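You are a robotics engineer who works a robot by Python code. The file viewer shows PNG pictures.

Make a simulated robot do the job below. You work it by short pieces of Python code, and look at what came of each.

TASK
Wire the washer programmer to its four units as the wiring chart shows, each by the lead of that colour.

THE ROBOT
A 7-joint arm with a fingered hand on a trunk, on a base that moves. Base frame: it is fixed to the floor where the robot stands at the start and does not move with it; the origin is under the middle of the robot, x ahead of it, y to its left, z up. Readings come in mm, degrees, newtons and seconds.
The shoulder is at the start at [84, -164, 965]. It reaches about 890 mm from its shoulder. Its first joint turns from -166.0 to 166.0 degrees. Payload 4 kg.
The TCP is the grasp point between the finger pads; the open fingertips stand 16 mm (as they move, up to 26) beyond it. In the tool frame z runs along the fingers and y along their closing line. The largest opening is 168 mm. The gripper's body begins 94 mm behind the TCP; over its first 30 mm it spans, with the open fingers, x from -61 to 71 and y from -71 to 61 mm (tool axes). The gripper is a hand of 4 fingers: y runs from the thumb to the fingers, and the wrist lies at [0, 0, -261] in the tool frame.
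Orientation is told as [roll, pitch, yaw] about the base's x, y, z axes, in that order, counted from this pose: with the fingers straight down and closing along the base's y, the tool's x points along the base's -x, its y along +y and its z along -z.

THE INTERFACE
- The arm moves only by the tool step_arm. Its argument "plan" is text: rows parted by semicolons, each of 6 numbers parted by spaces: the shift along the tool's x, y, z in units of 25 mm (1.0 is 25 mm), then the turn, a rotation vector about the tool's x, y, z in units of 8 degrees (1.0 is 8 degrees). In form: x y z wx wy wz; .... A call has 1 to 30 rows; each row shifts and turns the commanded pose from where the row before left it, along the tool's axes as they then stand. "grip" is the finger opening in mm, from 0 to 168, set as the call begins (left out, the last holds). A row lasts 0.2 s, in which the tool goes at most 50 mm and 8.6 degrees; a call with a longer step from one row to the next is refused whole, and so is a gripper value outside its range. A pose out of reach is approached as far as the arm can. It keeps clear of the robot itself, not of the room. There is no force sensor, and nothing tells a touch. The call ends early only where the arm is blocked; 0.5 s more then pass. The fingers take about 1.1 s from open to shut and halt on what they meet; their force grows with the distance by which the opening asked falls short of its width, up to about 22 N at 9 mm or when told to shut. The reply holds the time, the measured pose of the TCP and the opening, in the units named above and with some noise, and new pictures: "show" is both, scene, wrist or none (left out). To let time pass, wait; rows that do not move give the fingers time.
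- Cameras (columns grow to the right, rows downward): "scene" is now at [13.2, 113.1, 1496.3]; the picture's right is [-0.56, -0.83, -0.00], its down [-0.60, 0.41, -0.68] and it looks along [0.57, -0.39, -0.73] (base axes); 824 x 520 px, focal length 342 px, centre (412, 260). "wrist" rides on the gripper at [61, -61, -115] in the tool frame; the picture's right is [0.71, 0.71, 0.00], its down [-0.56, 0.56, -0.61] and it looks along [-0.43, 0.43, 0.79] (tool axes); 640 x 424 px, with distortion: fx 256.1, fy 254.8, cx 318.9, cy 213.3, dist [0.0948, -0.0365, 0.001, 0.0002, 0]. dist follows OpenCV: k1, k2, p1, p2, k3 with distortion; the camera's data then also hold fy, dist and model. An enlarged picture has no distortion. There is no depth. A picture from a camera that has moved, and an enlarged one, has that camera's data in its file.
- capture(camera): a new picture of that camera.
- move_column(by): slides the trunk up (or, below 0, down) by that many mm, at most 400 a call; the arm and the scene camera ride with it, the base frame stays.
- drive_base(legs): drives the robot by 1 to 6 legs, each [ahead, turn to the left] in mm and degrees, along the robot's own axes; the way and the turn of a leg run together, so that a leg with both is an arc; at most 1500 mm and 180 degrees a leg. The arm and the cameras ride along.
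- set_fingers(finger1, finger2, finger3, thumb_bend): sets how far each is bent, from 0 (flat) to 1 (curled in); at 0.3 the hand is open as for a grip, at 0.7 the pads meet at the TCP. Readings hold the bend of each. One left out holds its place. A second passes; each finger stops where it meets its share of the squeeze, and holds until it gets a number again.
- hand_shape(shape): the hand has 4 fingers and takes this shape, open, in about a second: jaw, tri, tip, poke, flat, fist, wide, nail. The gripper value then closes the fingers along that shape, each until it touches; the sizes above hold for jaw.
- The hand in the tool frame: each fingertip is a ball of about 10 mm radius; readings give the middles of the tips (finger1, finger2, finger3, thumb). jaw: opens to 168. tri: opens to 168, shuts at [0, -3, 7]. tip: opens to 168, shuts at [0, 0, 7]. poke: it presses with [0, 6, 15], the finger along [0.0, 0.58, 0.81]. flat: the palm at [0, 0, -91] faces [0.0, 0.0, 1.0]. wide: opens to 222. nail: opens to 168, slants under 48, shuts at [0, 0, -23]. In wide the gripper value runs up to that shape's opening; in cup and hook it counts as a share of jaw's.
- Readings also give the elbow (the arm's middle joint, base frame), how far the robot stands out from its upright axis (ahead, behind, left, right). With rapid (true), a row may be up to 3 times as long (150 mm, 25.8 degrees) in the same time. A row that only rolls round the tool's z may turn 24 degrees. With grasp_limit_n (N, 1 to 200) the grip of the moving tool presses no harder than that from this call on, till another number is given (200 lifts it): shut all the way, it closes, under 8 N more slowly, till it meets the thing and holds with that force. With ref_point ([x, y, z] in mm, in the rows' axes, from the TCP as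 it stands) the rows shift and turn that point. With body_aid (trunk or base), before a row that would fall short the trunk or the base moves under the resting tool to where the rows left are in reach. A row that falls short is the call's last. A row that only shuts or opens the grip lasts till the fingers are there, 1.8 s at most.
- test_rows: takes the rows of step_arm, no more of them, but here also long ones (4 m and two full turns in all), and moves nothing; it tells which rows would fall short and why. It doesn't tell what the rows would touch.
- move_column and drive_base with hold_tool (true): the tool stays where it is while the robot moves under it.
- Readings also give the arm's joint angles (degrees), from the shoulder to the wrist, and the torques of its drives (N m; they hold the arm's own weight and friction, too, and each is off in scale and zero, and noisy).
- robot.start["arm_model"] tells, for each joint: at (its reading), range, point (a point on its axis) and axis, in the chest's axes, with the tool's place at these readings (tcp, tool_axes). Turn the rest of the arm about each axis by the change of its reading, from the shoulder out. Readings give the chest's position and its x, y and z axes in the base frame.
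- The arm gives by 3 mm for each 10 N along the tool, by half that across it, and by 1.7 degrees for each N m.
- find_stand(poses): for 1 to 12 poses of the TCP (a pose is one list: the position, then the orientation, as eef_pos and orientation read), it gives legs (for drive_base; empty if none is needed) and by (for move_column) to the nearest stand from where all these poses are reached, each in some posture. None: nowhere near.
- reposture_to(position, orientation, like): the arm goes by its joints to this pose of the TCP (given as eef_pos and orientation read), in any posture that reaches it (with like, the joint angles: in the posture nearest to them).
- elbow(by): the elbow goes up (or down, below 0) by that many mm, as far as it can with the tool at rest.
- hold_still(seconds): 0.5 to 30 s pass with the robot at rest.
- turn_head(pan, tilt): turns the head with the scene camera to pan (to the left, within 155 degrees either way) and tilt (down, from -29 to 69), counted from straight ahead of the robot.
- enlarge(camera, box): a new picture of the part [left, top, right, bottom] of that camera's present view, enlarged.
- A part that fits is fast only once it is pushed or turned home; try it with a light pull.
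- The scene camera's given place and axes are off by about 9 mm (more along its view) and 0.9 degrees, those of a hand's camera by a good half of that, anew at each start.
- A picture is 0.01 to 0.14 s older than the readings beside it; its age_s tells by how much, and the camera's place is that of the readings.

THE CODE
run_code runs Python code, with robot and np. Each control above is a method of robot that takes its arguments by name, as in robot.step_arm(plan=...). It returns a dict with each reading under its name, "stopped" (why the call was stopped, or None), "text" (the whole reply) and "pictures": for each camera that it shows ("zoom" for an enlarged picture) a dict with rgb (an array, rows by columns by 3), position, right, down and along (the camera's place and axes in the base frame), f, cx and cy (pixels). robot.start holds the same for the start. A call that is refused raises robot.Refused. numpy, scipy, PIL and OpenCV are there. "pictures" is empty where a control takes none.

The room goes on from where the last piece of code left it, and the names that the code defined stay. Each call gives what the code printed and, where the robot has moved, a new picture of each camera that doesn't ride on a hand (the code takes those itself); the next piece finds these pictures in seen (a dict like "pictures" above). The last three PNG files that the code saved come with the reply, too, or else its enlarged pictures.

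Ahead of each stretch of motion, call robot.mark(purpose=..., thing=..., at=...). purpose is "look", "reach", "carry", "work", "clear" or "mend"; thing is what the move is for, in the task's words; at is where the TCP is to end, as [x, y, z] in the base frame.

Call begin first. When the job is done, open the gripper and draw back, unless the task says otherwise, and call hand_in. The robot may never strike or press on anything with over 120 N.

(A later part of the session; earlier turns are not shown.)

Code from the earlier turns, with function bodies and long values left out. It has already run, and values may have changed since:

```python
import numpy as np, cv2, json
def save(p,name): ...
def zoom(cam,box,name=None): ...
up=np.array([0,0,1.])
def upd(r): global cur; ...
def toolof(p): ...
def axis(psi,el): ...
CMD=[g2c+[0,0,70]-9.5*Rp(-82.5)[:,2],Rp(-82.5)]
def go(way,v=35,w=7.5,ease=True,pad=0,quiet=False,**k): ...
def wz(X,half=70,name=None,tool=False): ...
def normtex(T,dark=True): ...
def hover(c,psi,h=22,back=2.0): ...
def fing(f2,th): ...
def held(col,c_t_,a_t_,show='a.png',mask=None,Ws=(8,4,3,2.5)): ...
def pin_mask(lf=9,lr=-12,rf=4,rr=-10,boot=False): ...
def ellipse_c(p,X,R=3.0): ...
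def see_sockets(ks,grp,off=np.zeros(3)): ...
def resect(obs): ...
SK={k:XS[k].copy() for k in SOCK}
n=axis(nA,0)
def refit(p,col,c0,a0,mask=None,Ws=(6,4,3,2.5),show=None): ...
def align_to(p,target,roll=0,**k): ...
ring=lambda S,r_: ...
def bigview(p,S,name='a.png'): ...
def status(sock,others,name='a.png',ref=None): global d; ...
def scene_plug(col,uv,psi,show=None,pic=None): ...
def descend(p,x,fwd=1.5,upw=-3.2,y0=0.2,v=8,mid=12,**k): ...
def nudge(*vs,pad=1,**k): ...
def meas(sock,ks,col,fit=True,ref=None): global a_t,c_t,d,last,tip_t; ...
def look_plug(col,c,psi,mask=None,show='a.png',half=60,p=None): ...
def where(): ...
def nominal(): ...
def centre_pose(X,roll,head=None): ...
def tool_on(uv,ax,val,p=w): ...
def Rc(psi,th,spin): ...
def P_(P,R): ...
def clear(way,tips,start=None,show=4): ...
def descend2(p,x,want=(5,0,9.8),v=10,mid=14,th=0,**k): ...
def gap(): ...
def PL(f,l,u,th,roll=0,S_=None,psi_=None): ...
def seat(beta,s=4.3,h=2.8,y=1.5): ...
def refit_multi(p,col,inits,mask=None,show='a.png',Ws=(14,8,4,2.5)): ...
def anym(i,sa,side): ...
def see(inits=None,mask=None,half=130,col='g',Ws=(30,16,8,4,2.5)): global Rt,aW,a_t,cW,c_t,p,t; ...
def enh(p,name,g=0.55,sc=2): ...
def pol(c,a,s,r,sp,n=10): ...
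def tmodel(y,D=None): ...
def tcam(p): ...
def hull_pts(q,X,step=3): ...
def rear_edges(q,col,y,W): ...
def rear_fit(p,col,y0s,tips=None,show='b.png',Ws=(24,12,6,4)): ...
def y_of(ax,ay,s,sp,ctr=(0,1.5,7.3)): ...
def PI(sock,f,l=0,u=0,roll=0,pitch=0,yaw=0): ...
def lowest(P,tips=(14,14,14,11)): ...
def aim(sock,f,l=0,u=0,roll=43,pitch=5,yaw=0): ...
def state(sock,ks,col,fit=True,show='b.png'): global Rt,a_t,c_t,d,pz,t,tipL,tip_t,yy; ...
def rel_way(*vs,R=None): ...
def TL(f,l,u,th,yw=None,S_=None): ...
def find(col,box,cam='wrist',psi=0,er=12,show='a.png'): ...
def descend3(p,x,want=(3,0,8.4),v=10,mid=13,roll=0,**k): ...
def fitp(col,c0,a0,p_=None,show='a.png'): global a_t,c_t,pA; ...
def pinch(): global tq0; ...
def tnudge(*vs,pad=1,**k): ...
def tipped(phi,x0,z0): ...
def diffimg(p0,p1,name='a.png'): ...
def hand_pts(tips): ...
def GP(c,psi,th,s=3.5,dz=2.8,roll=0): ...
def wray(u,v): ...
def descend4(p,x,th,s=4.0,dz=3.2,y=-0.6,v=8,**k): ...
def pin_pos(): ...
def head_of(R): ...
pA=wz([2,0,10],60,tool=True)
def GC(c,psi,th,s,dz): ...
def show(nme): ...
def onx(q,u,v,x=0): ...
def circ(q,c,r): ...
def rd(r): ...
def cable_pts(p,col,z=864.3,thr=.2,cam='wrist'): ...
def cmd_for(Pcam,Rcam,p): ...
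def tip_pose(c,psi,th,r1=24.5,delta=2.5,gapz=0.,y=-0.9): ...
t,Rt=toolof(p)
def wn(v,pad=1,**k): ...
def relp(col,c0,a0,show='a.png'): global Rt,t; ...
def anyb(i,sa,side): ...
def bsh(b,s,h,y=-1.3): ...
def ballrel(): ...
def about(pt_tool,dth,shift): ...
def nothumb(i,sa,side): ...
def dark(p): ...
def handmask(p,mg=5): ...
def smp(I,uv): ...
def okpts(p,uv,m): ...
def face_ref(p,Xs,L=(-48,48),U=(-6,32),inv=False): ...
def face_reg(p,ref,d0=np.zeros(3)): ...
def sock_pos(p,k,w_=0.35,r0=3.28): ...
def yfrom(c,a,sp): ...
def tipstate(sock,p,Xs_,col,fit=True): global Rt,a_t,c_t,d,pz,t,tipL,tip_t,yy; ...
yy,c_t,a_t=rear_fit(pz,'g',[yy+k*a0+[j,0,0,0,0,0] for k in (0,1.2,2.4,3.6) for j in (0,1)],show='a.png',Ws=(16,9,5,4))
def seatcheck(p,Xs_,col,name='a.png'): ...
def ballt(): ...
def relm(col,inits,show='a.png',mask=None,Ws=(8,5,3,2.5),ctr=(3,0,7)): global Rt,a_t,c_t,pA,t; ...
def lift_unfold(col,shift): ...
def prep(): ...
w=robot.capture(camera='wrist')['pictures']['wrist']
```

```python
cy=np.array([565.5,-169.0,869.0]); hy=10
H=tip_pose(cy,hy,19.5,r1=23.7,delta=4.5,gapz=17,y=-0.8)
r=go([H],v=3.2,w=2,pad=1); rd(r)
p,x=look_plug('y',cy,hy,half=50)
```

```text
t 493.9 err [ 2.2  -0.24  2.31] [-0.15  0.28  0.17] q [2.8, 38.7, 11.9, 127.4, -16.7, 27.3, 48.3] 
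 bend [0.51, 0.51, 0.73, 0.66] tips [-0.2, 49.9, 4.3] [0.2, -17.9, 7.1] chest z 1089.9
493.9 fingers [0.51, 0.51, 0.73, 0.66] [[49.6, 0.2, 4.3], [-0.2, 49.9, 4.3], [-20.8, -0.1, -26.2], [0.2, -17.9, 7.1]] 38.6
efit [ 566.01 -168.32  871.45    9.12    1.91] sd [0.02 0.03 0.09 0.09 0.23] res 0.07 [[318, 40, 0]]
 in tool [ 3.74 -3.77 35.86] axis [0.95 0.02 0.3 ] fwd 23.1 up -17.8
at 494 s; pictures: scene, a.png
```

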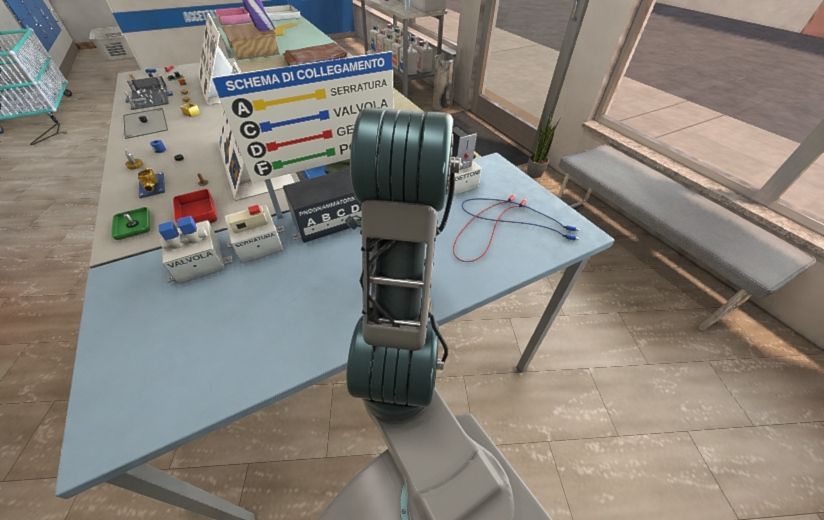

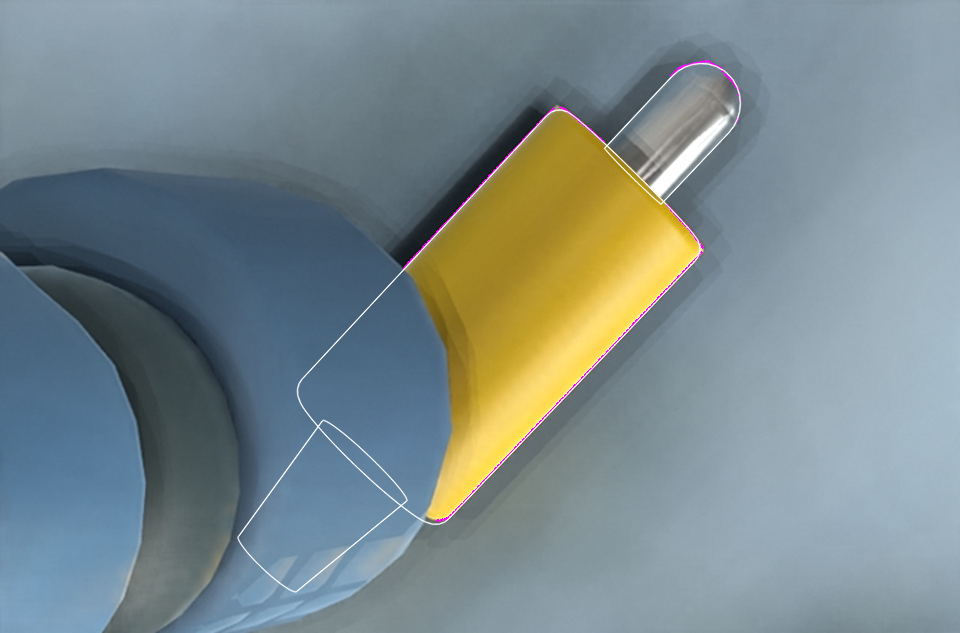

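```python
cy=x[:3]; hy=x[3]; a_=axis(hy,0); l_=np.cross(up,a_)
r=upd(robot.set_fingers(finger1=0.632,finger2=0.668)); rd(r)
tg=cmd_for(*tip_pose(cy,hy,19.0,r1=25.3,delta=4.7,gapz=-0.5,y=-0.2),p)
r=go([tg],v=6,w=3,pad=1); rd(r)
relm('y',[bsh(19,15,h_,y_) for h_ in (7,9) for y_ in (-1,1)],Ws=(14,8,4,2.5),ctr=(7,0,10)); ballt()
```

```text
495.2 fingers [0.59, 0.58, 0.73, 0.66] [[31.9, -0.1, 7.1], [0.7, 34.1, 10.4], [-20.8, -0.1, -26.2], [0.2, -17.9, 7.1]] 21.6
t 496.9 err [2.55 0.47 2.04] [ 0.18  0.32 -0.27] q [2.1, 38.8, 14.3, 128.7, -15.7, 23.8, 49.0] 
 bend [0.63, 0.66, 0.73, 0.66] tips [-0.7, 17.9, 7.3] [0.2, -17.9, 7.1] chest z 1089.9
496.9 fingers [0.63, 0.66, 0.73, 0.66] [[24.2, -0.2, 5.0], [-0.7, 17.9, 7.3], [-20.8, -0.1, -26.2], [0.2, -17.9, 7.1]] 15.5
efit [ 565.8  -167.43  870.12    8.57    0.77] sd [0.01 0.05 0.11 0.13 0.31] res 0.05 [[230, 0, 105]]
 in tool [11.87  0.35 19.94] axis [0.95 0.   0.31] fwd 17.5 up -0.8
 tip [33.    0.38 26.85]
 score 287 beta 18.1 s 15.3 h 8.6
 world c [ 565.8  -167.43  870.12] elev 0.8 hd 8.6 f1 [24.2, -0.2, 5.0]
lean 18.9 ball: along 6.8 up 18.1 | pinch: along -15.4 up 8.4 | plug y 0.4
at 497 s; pictures: scene, a.png
```

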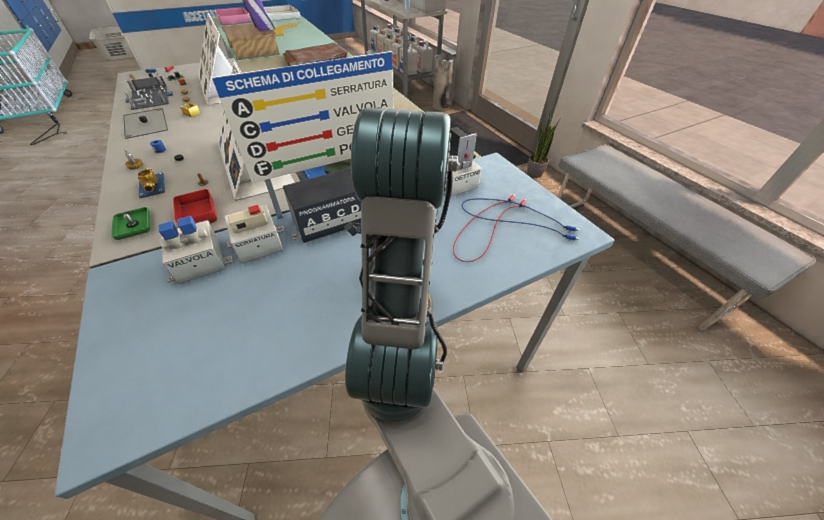

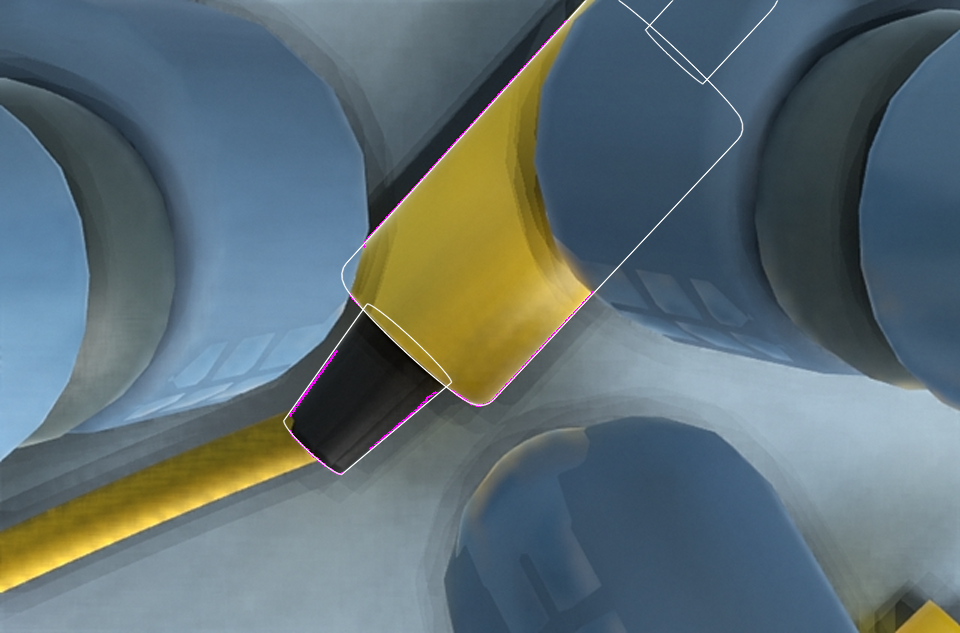

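```python
tq0=np.array(cur['joint torques']); b=np.array([24.5,0,7.])
r=wn([1.3*a_-0.2*l_+[0,0,-2.5],[0,0,-3.3]],pad=0,grasp_limit_n=8)
tg=about(b,-0.7,9*a_)
r=go([tg],v=2.0,pad=1,ease=False); rd(r); print('dq',np.array(r['joint torques'])-tq0)
relm('y',[bsh(24,9,0.8,0),bsh(29,8,-0.5,0),bsh(34,7.5,-2,0),bsh(18,6,3.5,0),bsh(18,10,3.5,0)]); ballt()
```

```text
t 497.8 None err [1.88 0.65 4.34] tips [-0.7, 17.9, 7.3] [0.2, -17.9, 7.1] dq [-0.3   0.05  0.19  0.36  0.17  0.16  0.01]
t 499.5 err [1.97 0.64 3.13] [ 0.15 -0.09 -0.11] q [1.5, 37.8, 16.3, 126.9, -14.9, 23.3, 49.9] 
 bend [0.63, 0.66, 0.73, 0.66] tips [-0.7, 17.9, 7.3] [0.2, -17.9, 7.1] chest z 1089.9
499.5 fingers [0.63, 0.66, 0.73, 0.66] [[24.2, 0.4, 7.9], [-0.7, 17.9, 7.3], [-20.8, -0.1, -26.2], [0.2, -17.9, 7.1]] 14.7
dq [-0.03 -0.07  0.5   0.31  0.32  0.23  0.  ]
efit [ 569.71 -163.59  879.53    4.05  -17.62] sd [0.06 0.52 0.92 0.45 0.76] res 0.09 [[146, 0, 59]]
 in tool [11.93 -2.21  3.46] axis [0.8  0.08 0.59] fwd 5.9 up 10.9
 tip [29.81 -0.45 16.55]
 score 201 beta 36.2 s 7.5 h -9.9
 world c [ 569.71 -163.59  879.53] elev -17.6 hd 4.0 f1 [24.2, 0.4, 7.9]
lean 18.6 ball: along 13.0 up -0.3 | pinch: along -10.2 up -7.2 | plug y -2.2
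at 500 s; pictures: scene, a.png
```

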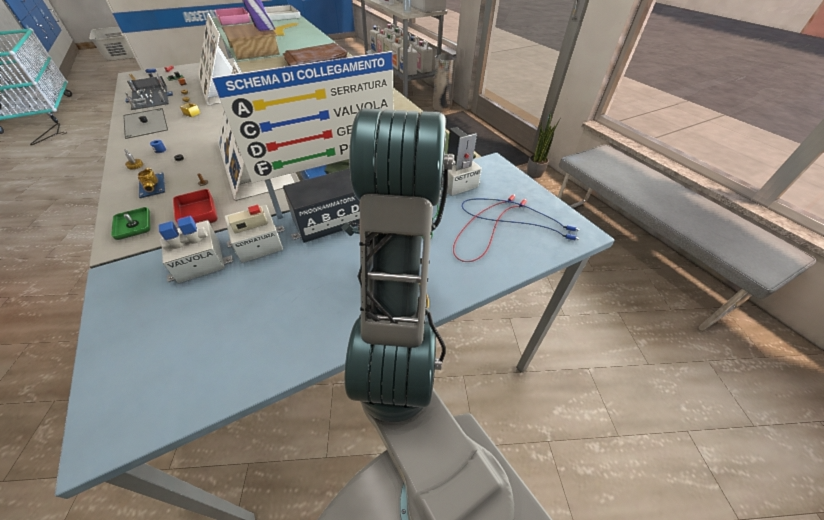

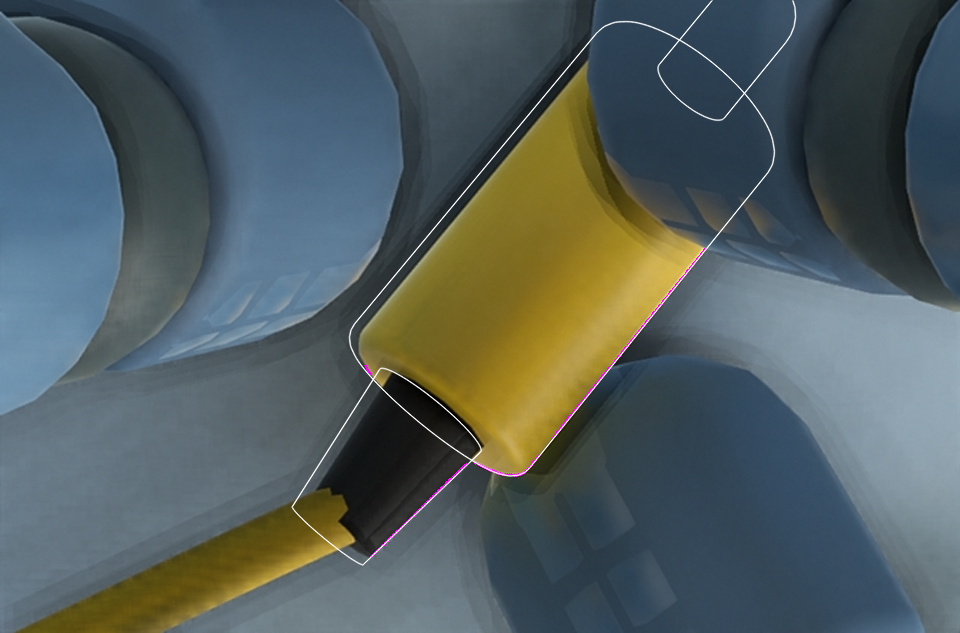

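```python
def yawed(ca,yw):
    c,a=ca; a=a+np.array([0,np.sin(np.radians(yw)),0]); return c,a/np.linalg.norm(a)
def refit_same(col,inits,Ws=(12,7,4,2.5)):
    global c_t,a_t
    c_t,a_t=refit_multi(pA,col,inits,mask=anyb,show='a.png',Ws=Ws); ballt()
refit_same('y',[yawed(bsh(b_,s_,h_,y_),4) for b_,s_,h_ in [(34,9,-1),(37,9,-2),(31,9,0)] for y_ in (1.5,2.5)])
```

```text
efit [ 569.31 -167.02  873.4     3.18  -19.01] sd [0.01 0.03 0.06 0.25 0.47] res 0.11 [[317, 0, 68]]
 in tool [9.12 1.13 8.96] axis [0.79 0.09 0.61] fwd 7.8 up 5.1
 tip [26.65  3.2  22.48]
 score 329 beta 37.6 s 8.4 h -4.0
lean 18.6 ball: along 14.0 up 5.8 | pinch: along -9.3 up -1.0 | plug y 1.1
at 500 s; pictures: a.png
```

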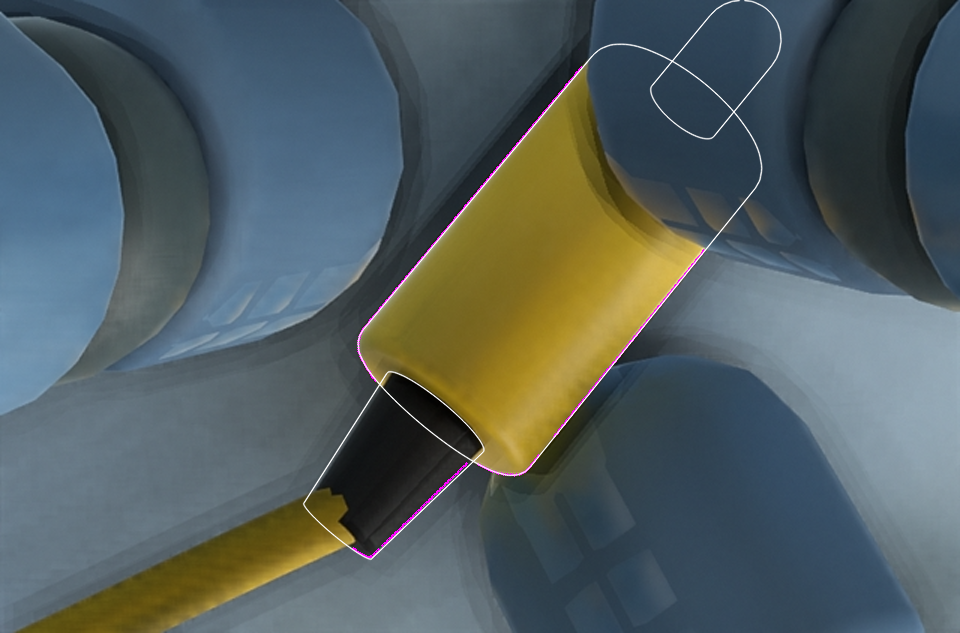

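```python
pinch(); rd(cur)
relm('y',[yawed(bsh(37,8.4,h_,y_),w_) for h_ in (-3.5,-2) for y_ in (0.5,2) for w_ in (0,4)]+[bsh(18,7,3.5,0.5)])
```

```text
bend [0.63, 0.67, 0.73, 0.7] [ 0.2 16.1  5.8] [  0.5 -13.2   8.3] dist 29.4 dq [ 0.66  0.25  0.1  -0.49  0.3  -0.09  0.08] None
501.4 fingers [0.63, 0.67, 0.73, 0.7] [[24.2, 0.4, 7.9], [0.2, 16.1, 5.8], [-20.8, -0.1, -26.2], [0.5, -13.2, 8.3]] 12.7
efit [ 568.94 -167.63  872.93    3.28   -5.03] sd [0.03 0.05 0.1  0.36 0.76] res 0.18 [[187, 0, 121]]
 in tool [ 7.32  1.45 10.73] axis [0.91 0.1  0.4 ] fwd 7.8 up 2.5
 tip [27.6   3.61 19.57]
 score 257 beta 23.6 s 8.2 h 0.5
 world c [ 568.94 -167.63  872.93] elev -5.0 hd 3.3 f1 [24.2, 0.4, 7.9]
at 502 s; pictures: scene, a.png
```

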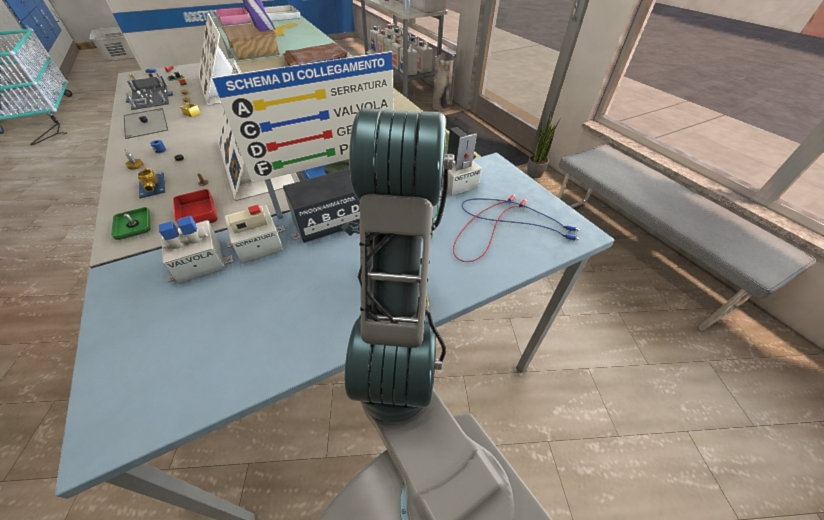

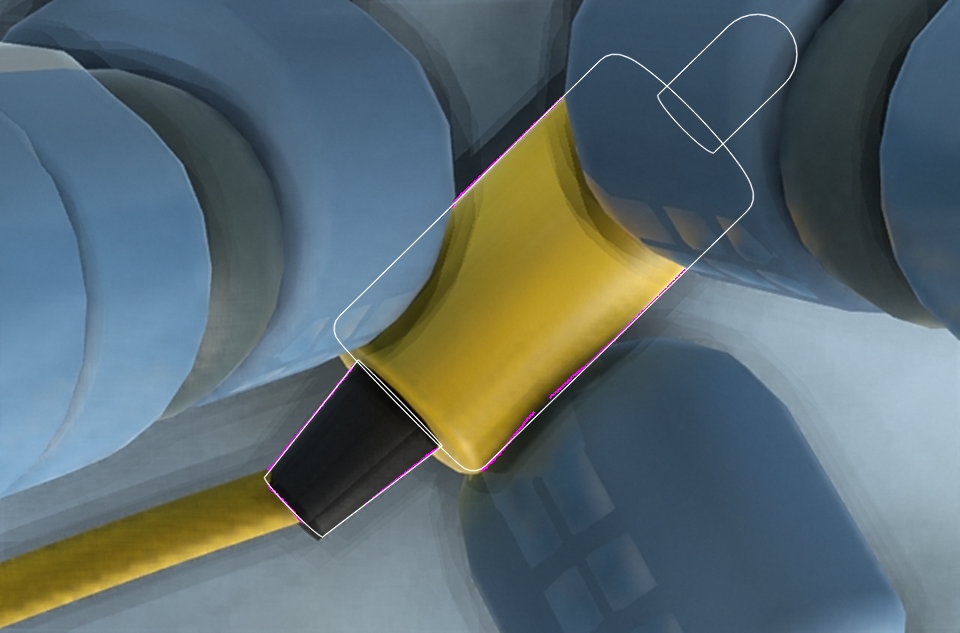

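```python
for ini in [yawed(bsh(31,8,-0.5,1.5),9),yawed(bsh(35,8,-1.5,1.5),12),yawed(bsh(27,8,0.5,2),7),yawed(bsh(31,7.5,1,2.5),10)]:
    c_,a__=refit_multi(pA,'y',[ini],mask=anyb,show='a.png',Ws=(5,3,2.5))
pz=wz([0,0,4],28,tool=True); save(pz,'b.png')
```

```text
efit [ 568.47 -167.77  872.74    5.15   -1.09] sd [0.02 0.06 0.11 0.17 0.36] res 0.25 [[221, 0, 98]]
 in tool [ 6.8   1.51 10.75] axis [0.94 0.07 0.33] fwd 7.5 up 2.2
 tip [27.7   2.96 18.2 ]
 score 253 beta 19.6 s 7.7 h 1.3
efit [ 568.94 -167.63  872.93    3.28   -5.03] sd [0.03 0.05 0.1  0.36 0.76] res 0.18 [[187, 0, 121]]
 in tool [ 7.32  1.45 10.73] axis [0.91 0.1  0.4 ] fwd 7.8 up 2.5
 tip [27.6   3.61 19.57]
 score 257 beta 23.6 s 8.2 h 0.5
efit [ 568.94 -167.63  872.93    3.28   -5.03] sd [0.03 0.05 0.1  0.36 0.76] res 0.18 [[187, 0, 121]]
 in tool [ 7.32  1.45 10.73] axis [0.91 0.1  0.4 ] fwd 7.8 up 2.5
 tip [27.6   3.61 19.57]
 score 257 beta 23.6 s 8.2 h 0.5
efit [ 568.19 -169.89  868.81   -1.52  -13.33] sd [0.04 0.13 0.24 0.42 0.83] res 0.18 [[158, 0, 111]]
 in tool [ 4.98  3.58 14.28] axis [0.83 0.18 0.52] fwd 8.7 up -1.6
 tip [23.53  7.51 25.89]
 score 197 beta 32.0 s 8.1 h 3.5
at 502 s; pictures: a.png, b.png
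```

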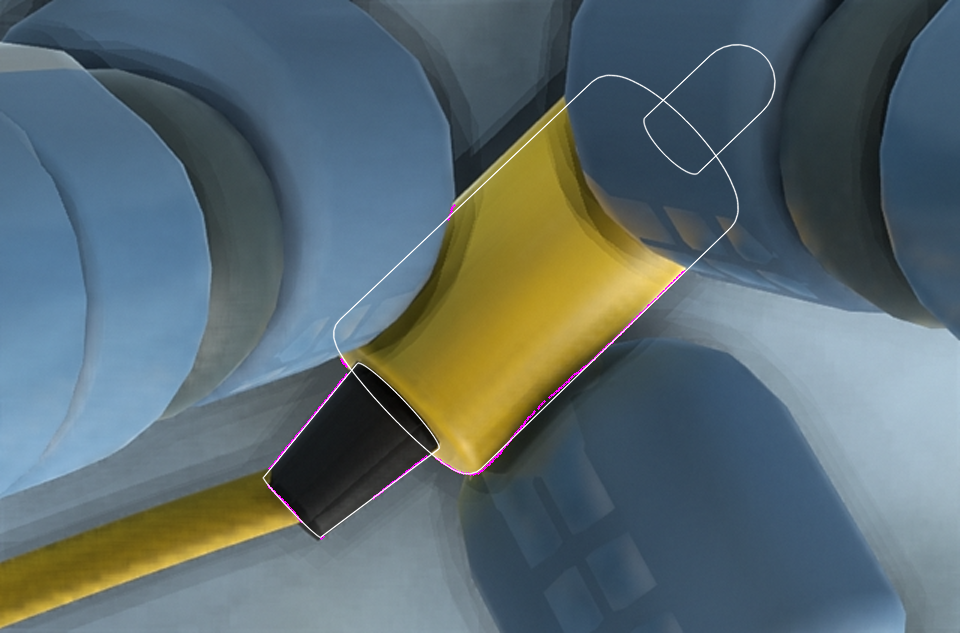

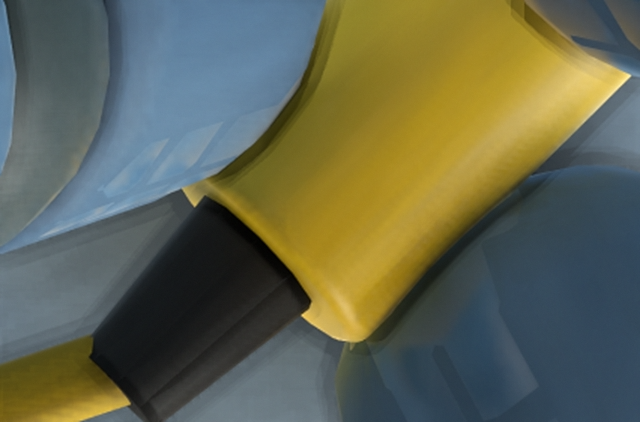

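```python
robot.mark(purpose='mend',thing='first yellow plug',at=[float(v) for v in CMD[0]])
r=upd(robot.set_fingers(finger2=0.668,thumb_bend=0.668)); rd(r)
relm('y',[yawed(bsh(b_,8,h_,y_),w_) for b_,h_ in ((36,-3),(27,0),(18,3.5)) for y_ in (0.5,2) for w_ in (3,8)]); ballt()
```

```text
502.9 fingers [0.63, 0.66, 0.73, 0.65] [[23.4, 0.0, 7.0], [0.3, 18.1, 6.4], [-20.8, -0.1, -26.2], [-0.4, -20.8, 7.0]] 16.5
efit [ 566.95 -167.48  872.33    0.74   -1.94] sd [0.02 0.03 0.08 0.14 0.29] res 0.13 [[305, 0, 99]]
 in tool [ 4.79  1.67 11.57] axis [0.93 0.14 0.35] fwd 6.6 up 0.2
 tip [25.41  4.8  19.26]
 score 309 beta 20.4 s 6.1 h 2.6
 world c [ 566.95 -167.48  872.33] elev -1.9 hd 0.7 f1 [23.4, 0.0, 7.0]
lean 18.5 ball: along 16.2 up 10.2 | pinch: along -6.0 up 2.8 | plug y 1.7
at 503 s; pictures: scene, a.png
```

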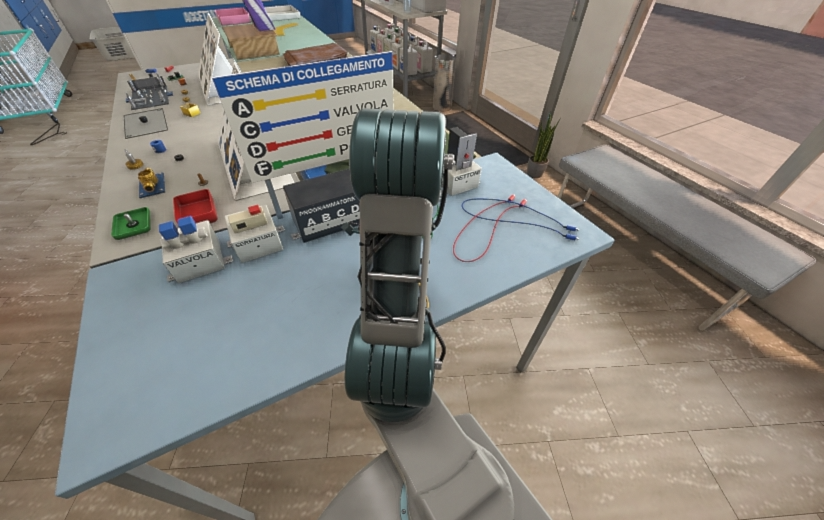

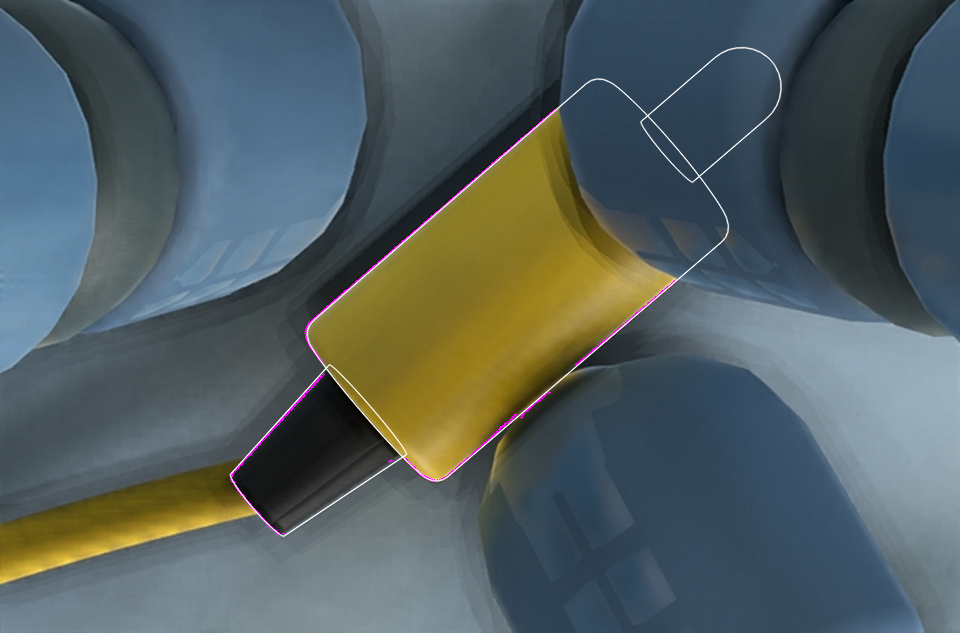

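```python
cw=t+Rt@c_t; aw=Rt@a_t; hy=np.degrees(np.arctan2(aw[1],aw[0])); a_=axis(hy,0); l_=np.cross(up,a_)
tg=cmd_for(*tip_pose(cw,hy,19.3,r1=24.5,delta=5.0,gapz=-0.5,y=-0.8),pA)
r=go([(CMD[0]+[0,0,4.5],CMD[1]),tg],v=4,w=3,pad=1); rd(r)
relm('y',[bsh(19,15,h_,y_) for h_ in (6,8) for y_ in (-1,1)],Ws=(14,8,4,2.5),ctr=(7,0,10)); ballt()
```

```text
t 504.9 err [1.23 1.3  0.88] [0.02 0.26 0.  ] q [-0.6, 39.9, 13.6, 130.1, -12.6, 20.7, 56.3] 
 bend [0.63, 0.66, 0.73, 0.66] tips [0.3, 18.1, 6.4] [0.5, -18.2, 7.7] chest z 1089.9
504.9 fingers [0.63, 0.66, 0.73, 0.66] [[23.7, 0.3, 7.0], [0.3, 18.1, 6.4], [-20.8, -0.1, -26.2], [0.5, -18.2, 7.7]] 15.2
efit [ 565.87 -168.55  870.94    1.14    0.36] sd [0.02 0.04 0.1  0.12 0.28] res 0.07 [[241, 0, 93]]
 in tool [10.88 -0.09 17.93] axis [ 0.95 -0.    0.32] fwd 15.4 up -0.0
 tip [31.94 -0.19 25.06]
 score 277 beta 18.7 s 13.8 h 6.9
 world c [ 565.87 -168.55  870.94] elev 0.4 hd 1.1 f1 [23.7, 0.3, 7.0]
lean 19.1 ball: along 8.5 up 14.5 | pinch: along -13.9 up 6.8 | plug y -0.1
at 505 s; pictures: scene, a.png
```

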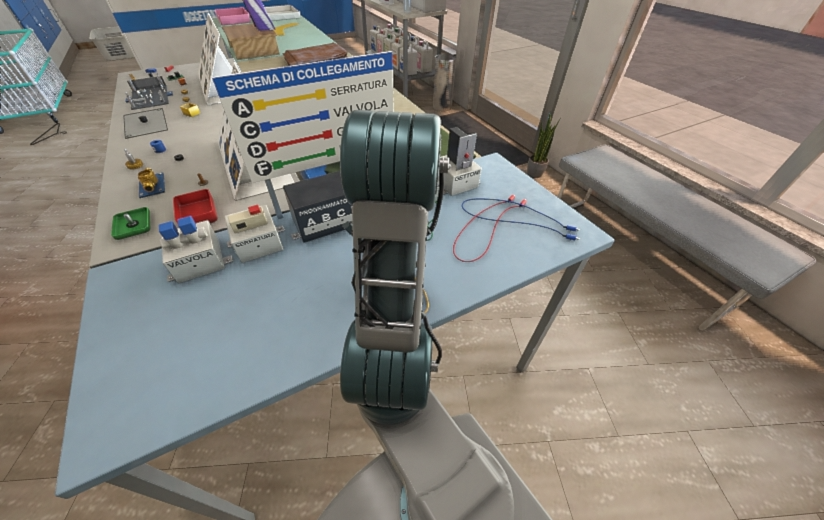

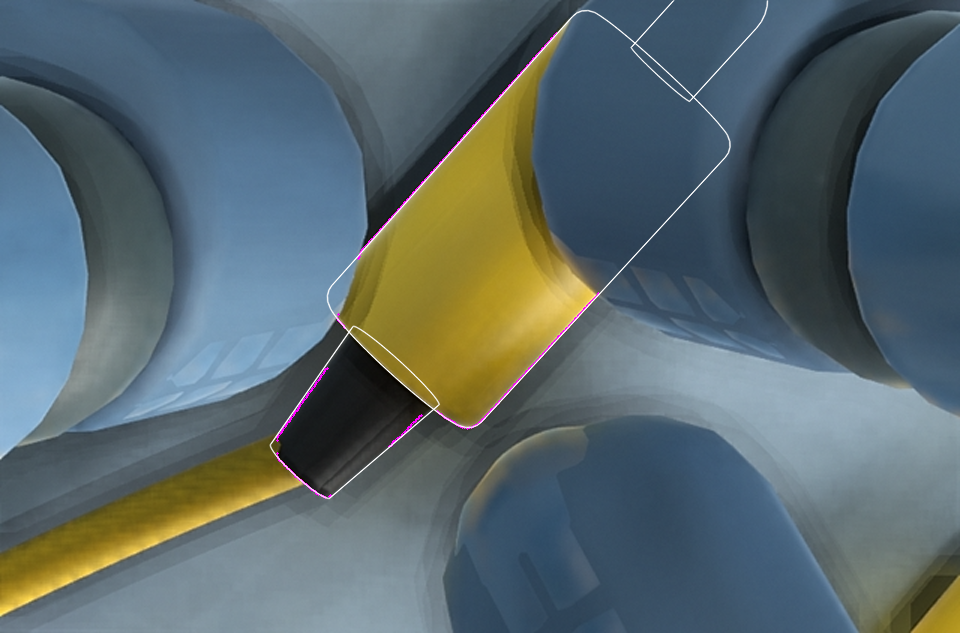

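```python
tq0=np.array(cur['joint torques'])
r=wn([-0.5*a_-0.6*l_+[0,0,-2.2],[0,0,-3.0]],pad=0)
tg=about(b,-0.7,7*a_)
r=go([tg],v=2.0,pad=1,ease=False); rd(r); print('dq',np.array(r['joint torques'])-tq0)
relm('y',[bsh(24,9,0.8,-0.5),bsh(29,8,-0.5,-0.5),bsh(34,9,-2,-0.5),bsh(18,7,3.5,-0.5),bsh(18,10,3.5,-0.5)],Ws=(12,7,4,2.5)); ballt()
```

```text
t 505.8 None err [2.08 1.52 3.28] tips [0.3, 18.1, 6.4] [0.5, -18.2, 7.7] dq [-0.51  0.38  0.9   1.56  0.33  0.21  0.07]
t 507.0 err [1.84 0.52 3.67] [-0.07 -0.04 -0.03] q [-0.7, 39.2, 15.1, 128.5, -12.1, 21.1, 57.0] 
 bend [0.65, 0.66, 0.73, 0.66] tips [0.3, 18.1, 6.4] [0.5, -18.2, 7.7] chest z 1089.9
507.0 fingers [0.65, 0.66, 0.73, 0.66] [[21.9, -0.1, 5.3], [0.3, 18.1, 6.4], [-20.8, -0.1, -26.2], [0.5, -18.2, 7.7]] 13.3
dq [-0.83 -0.5   0.63  0.62  0.13  0.06  0.14]
efit [ 567.06 -169.    871.21    1.01   -6.86] sd [0.02 0.04 0.1  0.16 0.37] res 0.09 [[247, 0, 120]]
 in tool [ 7.88 -0.84 12.97] axis [ 0.9  -0.    0.43] fwd 9.8 up 1.4
 tip [27.95 -0.87 22.54]
 score 300 beta 25.5 s 9.7 h 2.0
 world c [ 567.06 -169.    871.21] elev -6.9 hd 1.0 f1 [21.9, -0.1, 5.3]
lean 18.7 ball: along 10.8 up 11.7 | pinch: along -9.4 up 3.1 | plug y -0.8
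at 508 s; pictures: scene, a.png
```

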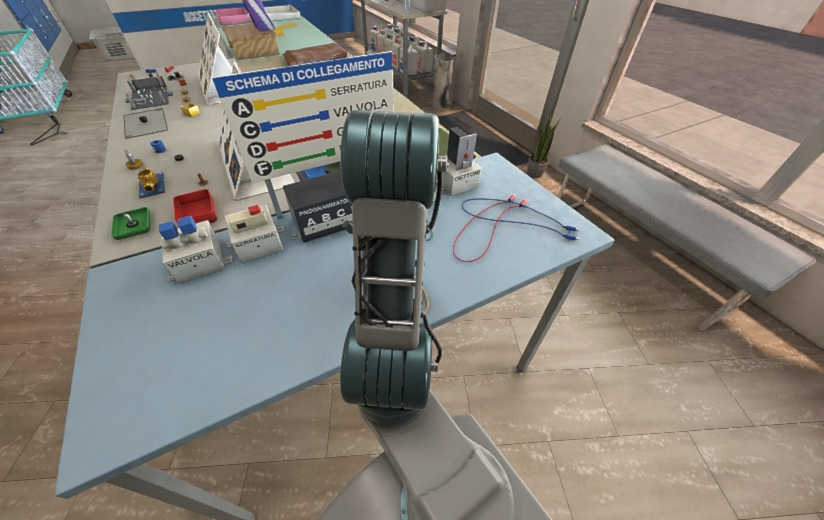

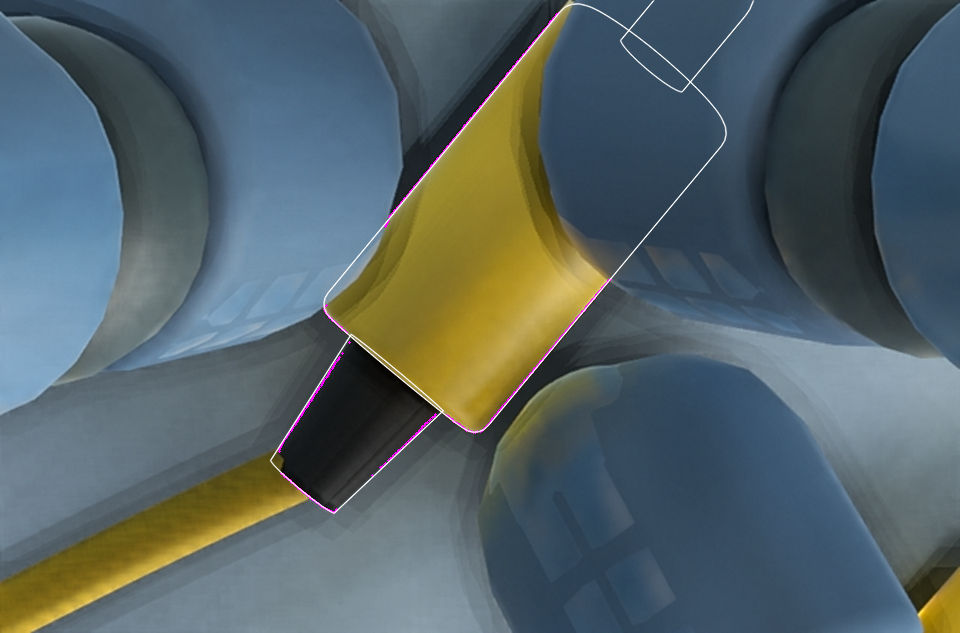

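```python
r=wn([1.75*a_+[0,0,-0.15]+0.2*l_,1.75*a_+[0,0,-0.15]+0.2*l_]); rd(r)
relm('y',[bsh(32,8,0,-0.5),bsh(36,7,-1.5,-0.5),bsh(41,7,-3,-0.5),bsh(18,5,3.5,-0.5)],Ws=(12,7,4,2.5)); ballt()
```

```text
t 508.4 None err [1.44 0.11 3.07] tips [0.3, 18.1, 6.4] [0.5, -18.2, 7.7] dq [-0.58 -0.01  0.91  1.69  0.22  0.23  0.07]
508.4 fingers [0.65, 0.66, 0.73, 0.66] [[21.9, -0.1, 5.3], [0.3, 18.1, 6.4], [-20.8, -0.1, -26.2], [0.5, -18.2, 7.7]] 13.4
efit [ 569.62 -167.76  873.31    0.99  -18.88] sd [0.02 0.03 0.07 0.22 0.46] res 0.08 [[298, 0, 110]]
 in tool [ 7.46 -0.81  9.63] axis [ 0.79 -0.    0.61] fwd 7.1 up 3.4
 tip [25.09 -0.88 23.18]
 score 362 beta 37.5 s 7.5 h -2.5
 world c [ 569.62 -167.76  873.31] elev -18.9 hd 1.0 f1 [21.9, -0.1, 5.3]
lean 18.7 ball: along 12.3 up 8.7 | pinch: along -7.9 up 0.1 | plug y -0.8
at 508 s; pictures: scene, a.png
```

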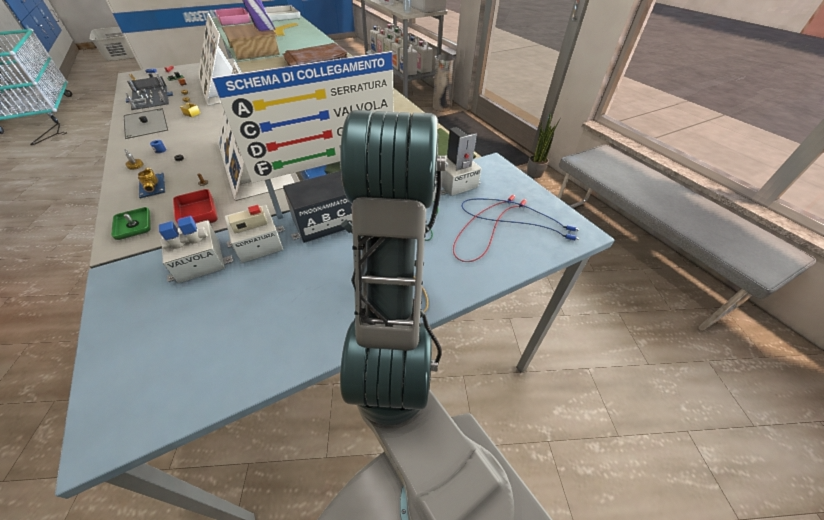

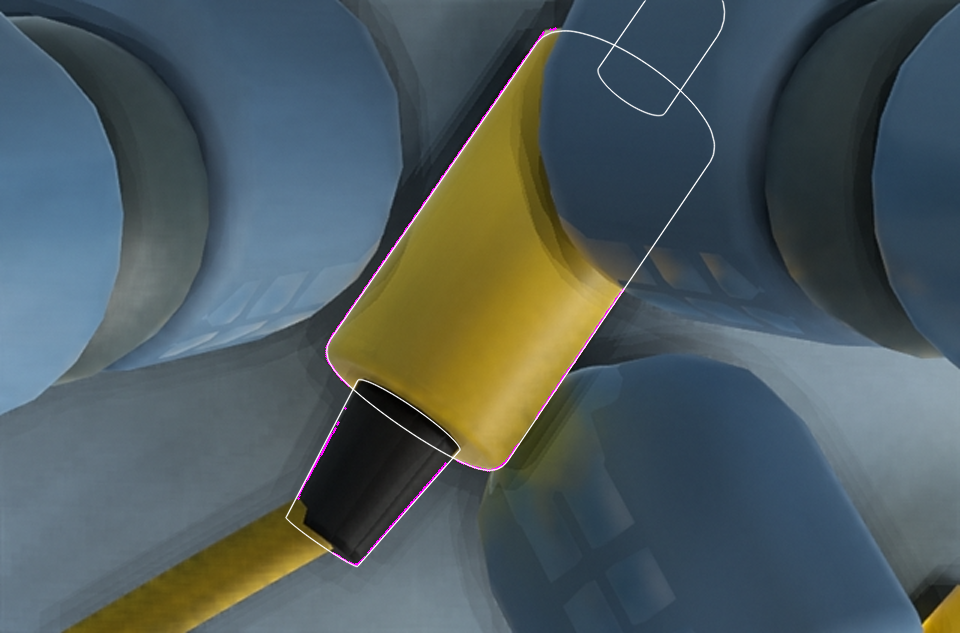

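```python
r=wn([0.8*a_+[0,0,-0.15]],pad=0)
pinch(); rd(cur)
relm('y',[bsh(b_,7,h_,y_) for b_,h_ in ((39,-3),(39,-1),(33,0)) for y_ in (-0.5,1)]+[bsh(18,6,3.5,0.5)])
```

```text
t 508.9 None err [1.67 0.83 2.72] tips [0.3, 18.1, 6.4] [0.5, -18.2, 7.7] dq [-0.44  0.09  0.97  1.54  0.33  0.37  0.06]
bend [0.64, 0.67, 0.73, 0.7] [-0.7 15.6  7.1] [  0.4 -13.3   8.4] dist 29.0 dq [ 1.12  0.36  0.52 -0.57  0.29 -0.38  0.  ] None
510.0 fingers [0.64, 0.67, 0.73, 0.7] [[22.1, 0.8, 5.2], [-0.7, 15.6, 7.1], [-20.8, -0.1, -26.2], [0.4, -13.3, 8.4]] 10.7
efit [ 570.65 -168.42  874.1    -0.13  -23.14] sd [0.02 0.05 0.11 0.25 0.45] res 0.08 [[220, 0, 116]]
 in tool [ 6.86 -0.05  9.29] axis [0.75 0.02 0.67] fwd 6.5 up 3.2
 tip [23.42  0.33 24.11]
 score 273 beta 41.8 s 6.6 h -2.9
 world c [ 570.65 -168.42  874.1 ] elev -23.1 hd -0.1 f1 [22.1, 0.8, 5.2]
at 510 s; pictures: scene, a.png
```

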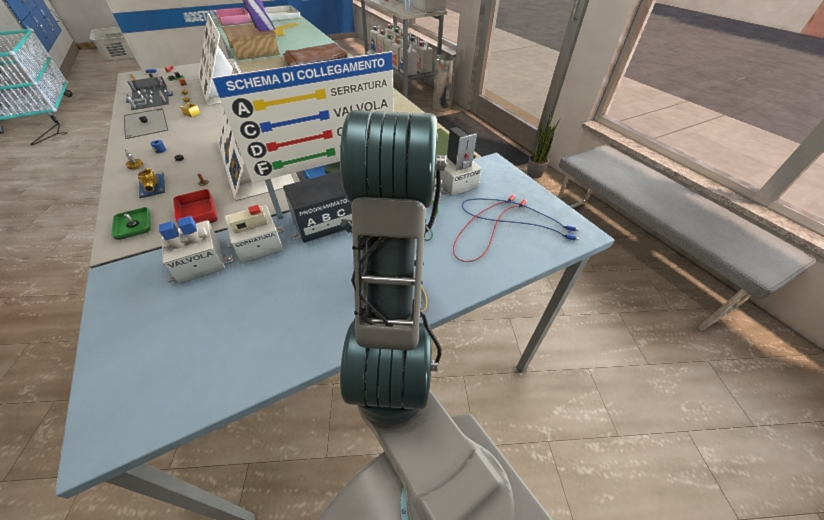

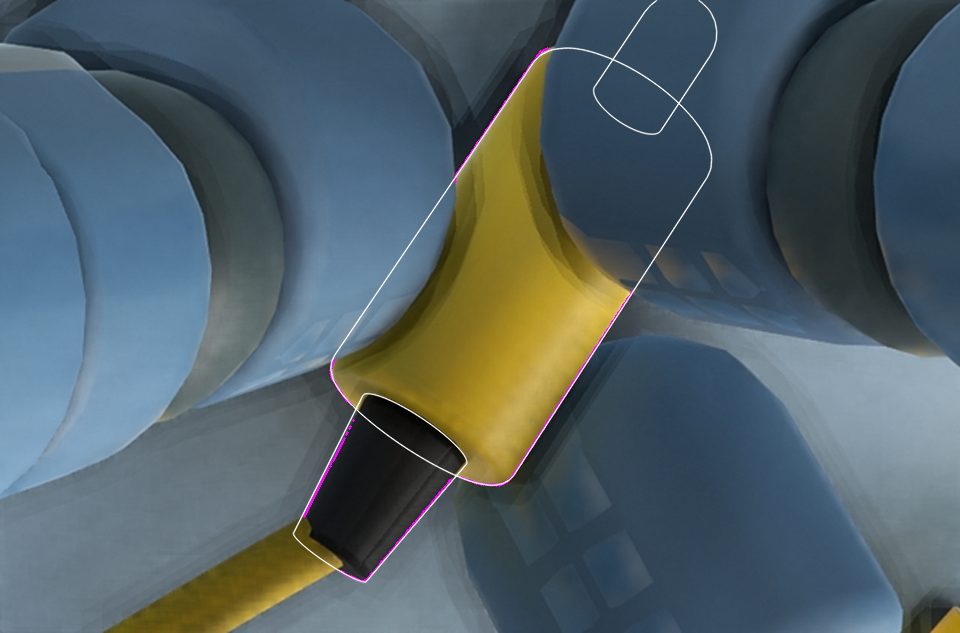

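```python
robot.mark(purpose='carry',thing='first yellow plug',at=[float(v) for v in SK['A']-25*n])
def lift(shift):
    r=go([(CMD[0]+[0,0,8],CMD[1]),(CMD[0]+np.array(shift,float),CMD[1])],v=9,pad=0,grasp_limit_n=12,quiet=True); rd(r)
def unfold(nmax=10):
    for i in range(nmax):
        r=upd(robot.set_fingers(finger3=0.45)); rd(r)
        if gap()<27.3: print('SLIPPING'); return False
        if r['fingertips'][2][2]>3.0: return True
    return None
lift([10,5,39])
r=upd(robot.set_fingers(finger1=0.645)); rd(r)
ok=unfold(3)
w=zoom('wrist',[200,120,440,380],'b.png')
relm('y',[bsh(b_,6.5,h_,1) for b_,h_ in [(36,-1),(42,-1),(48,0),(55,1)]])
```

```text
511.6 fingers [0.64, 0.67, 0.73, 0.7] [[22.6, -0.7, 5.0], [-0.2, 15.7, 6.6], [-20.8, -0.1, -26.2], [0.5, -13.8, 8.8]] 11.3
512.5 fingers [0.64, 0.67, 0.73, 0.7] [[21.3, -0.6, 6.4], [0.4, 15.2, 5.9], [-20.8, -0.1, -26.2], [0.0, -14.1, 10.1]] 10.3
513.6 fingers [0.63, 0.67, 0.69, 0.7] [[24.8, 0.2, 6.3], [0.4, 15.2, 5.9], [-25.1, 0.4, -19.9], [0.0, -14.1, 10.1]] 12.4
514.8 fingers [0.65, 0.67, 0.65, 0.7] [[20.9, 0.2, 6.0], [0.4, 15.2, 5.9], [-29.5, 0.4, -15.2], [0.2, -13.4, 10.5]] 10.5
515.7 fingers [0.64, 0.67, 0.62, 0.7] [[21.8, 0.3, 7.0], [0.4, 15.2, 5.9], [-33.4, -0.5, -10.6], [0.1, -13.2, 12.2]] 11.7
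efit [ 575.66 -168.97  902.17   14.63   27.11] sd [0.06 0.11 0.21 0.2  0.28] res 0.18 [[166, 0, 15]]
 in tool [-1.33  4.76 16.45] axis [ 0.96 -0.21 -0.16] fwd 5.7 up -7.6
 tip [20.12  0.11 12.92]
 score 142 beta -9.3 s -2.8 h 9.1
 world c [ 575.66 -168.97  902.17] elev 27.1 hd 14.6 f1 [21.8, 0.3, 7.0]
at 516 s; pictures: scene, b.png, a.png
```

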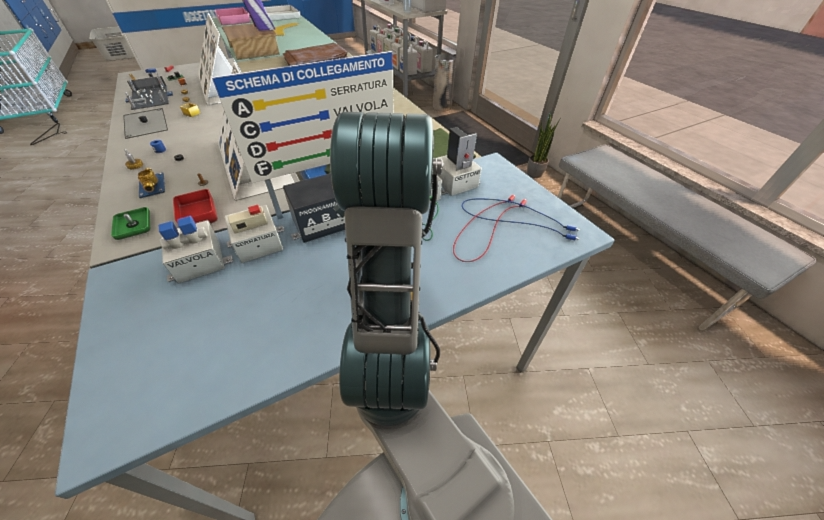

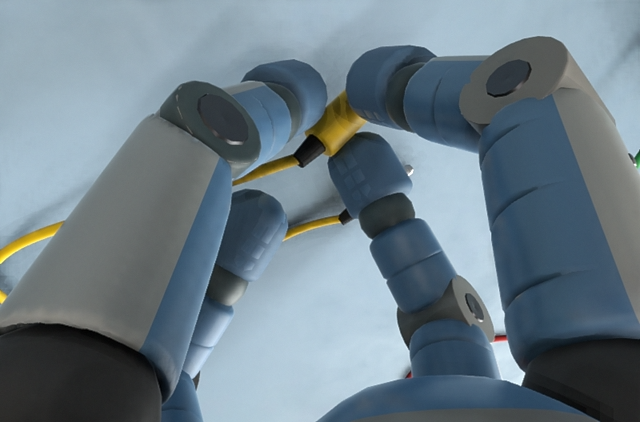

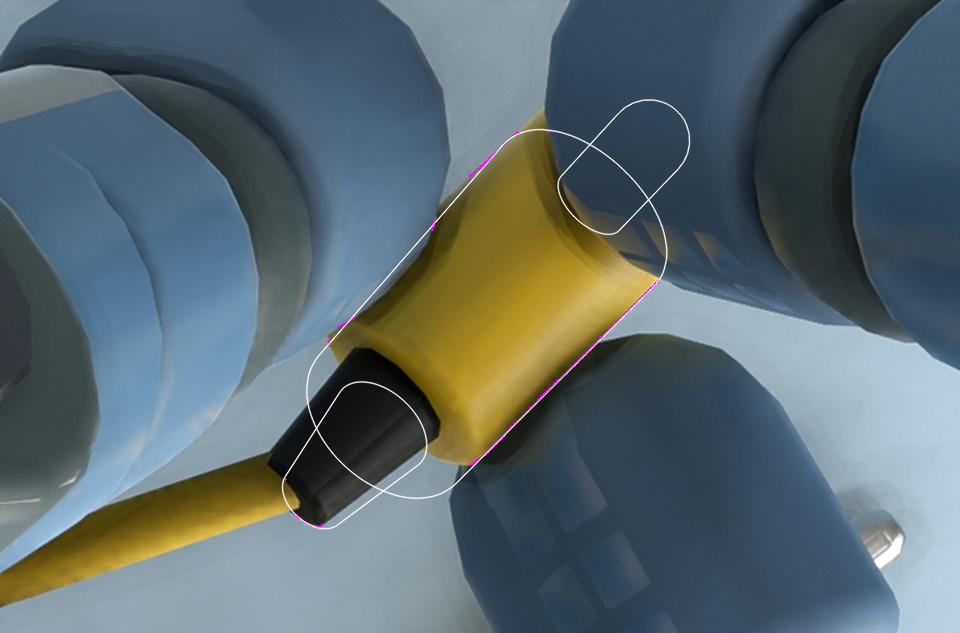

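```python
ini=[]
for b_ in (38,46):
    for w_ in (9,15):
        for h_ in (0,2):
            c_,a__=yawed(bsh(b_,6,h_,2.5),w_); ini.append((c_+[0,0,2],a__))
refit_same('y',ini)
pz=wz([0,0,2],28,tool=True)
yy,c_r,a_r=rear_fit(pz,'y',[yfrom(c_t,a_t,sp) for sp in (0,.31)],tips=[[3,0,9],[0,15.2,9],[-3,0,9],[0,-13.2,9]],show='b.png',Ws=(16,9,5,4))
```

```text
efit [ 581.39 -165.71  908.51  -13.75  -21.99] sd [0.02 0.04 0.08 0.22 0.38] res 0.09 [[216, 0, 73]]
 in tool [ 6.17  1.61 12.25] axis [0.73 0.23 0.64] fwd 8.1 up 0.7
 tip [22.44  6.8  26.49]
 score 282 beta 41.2 s 8.1 h -0.1
lean 18.5 ball: along 13.2 up 9.9 | pinch: along -7.5 up 3.0 | plug y 1.6
rear fit 150 / 215 c [ 6.6   1.27 11.45] a [0.73 0.24 0.65] sigma 49.7 tip [22.73  6.5  25.83] axis at chuck [3.85 0.37 9.  ] ctr [0. 1. 9.] s 3.8
at 516 s; pictures: a.png, b.png
```

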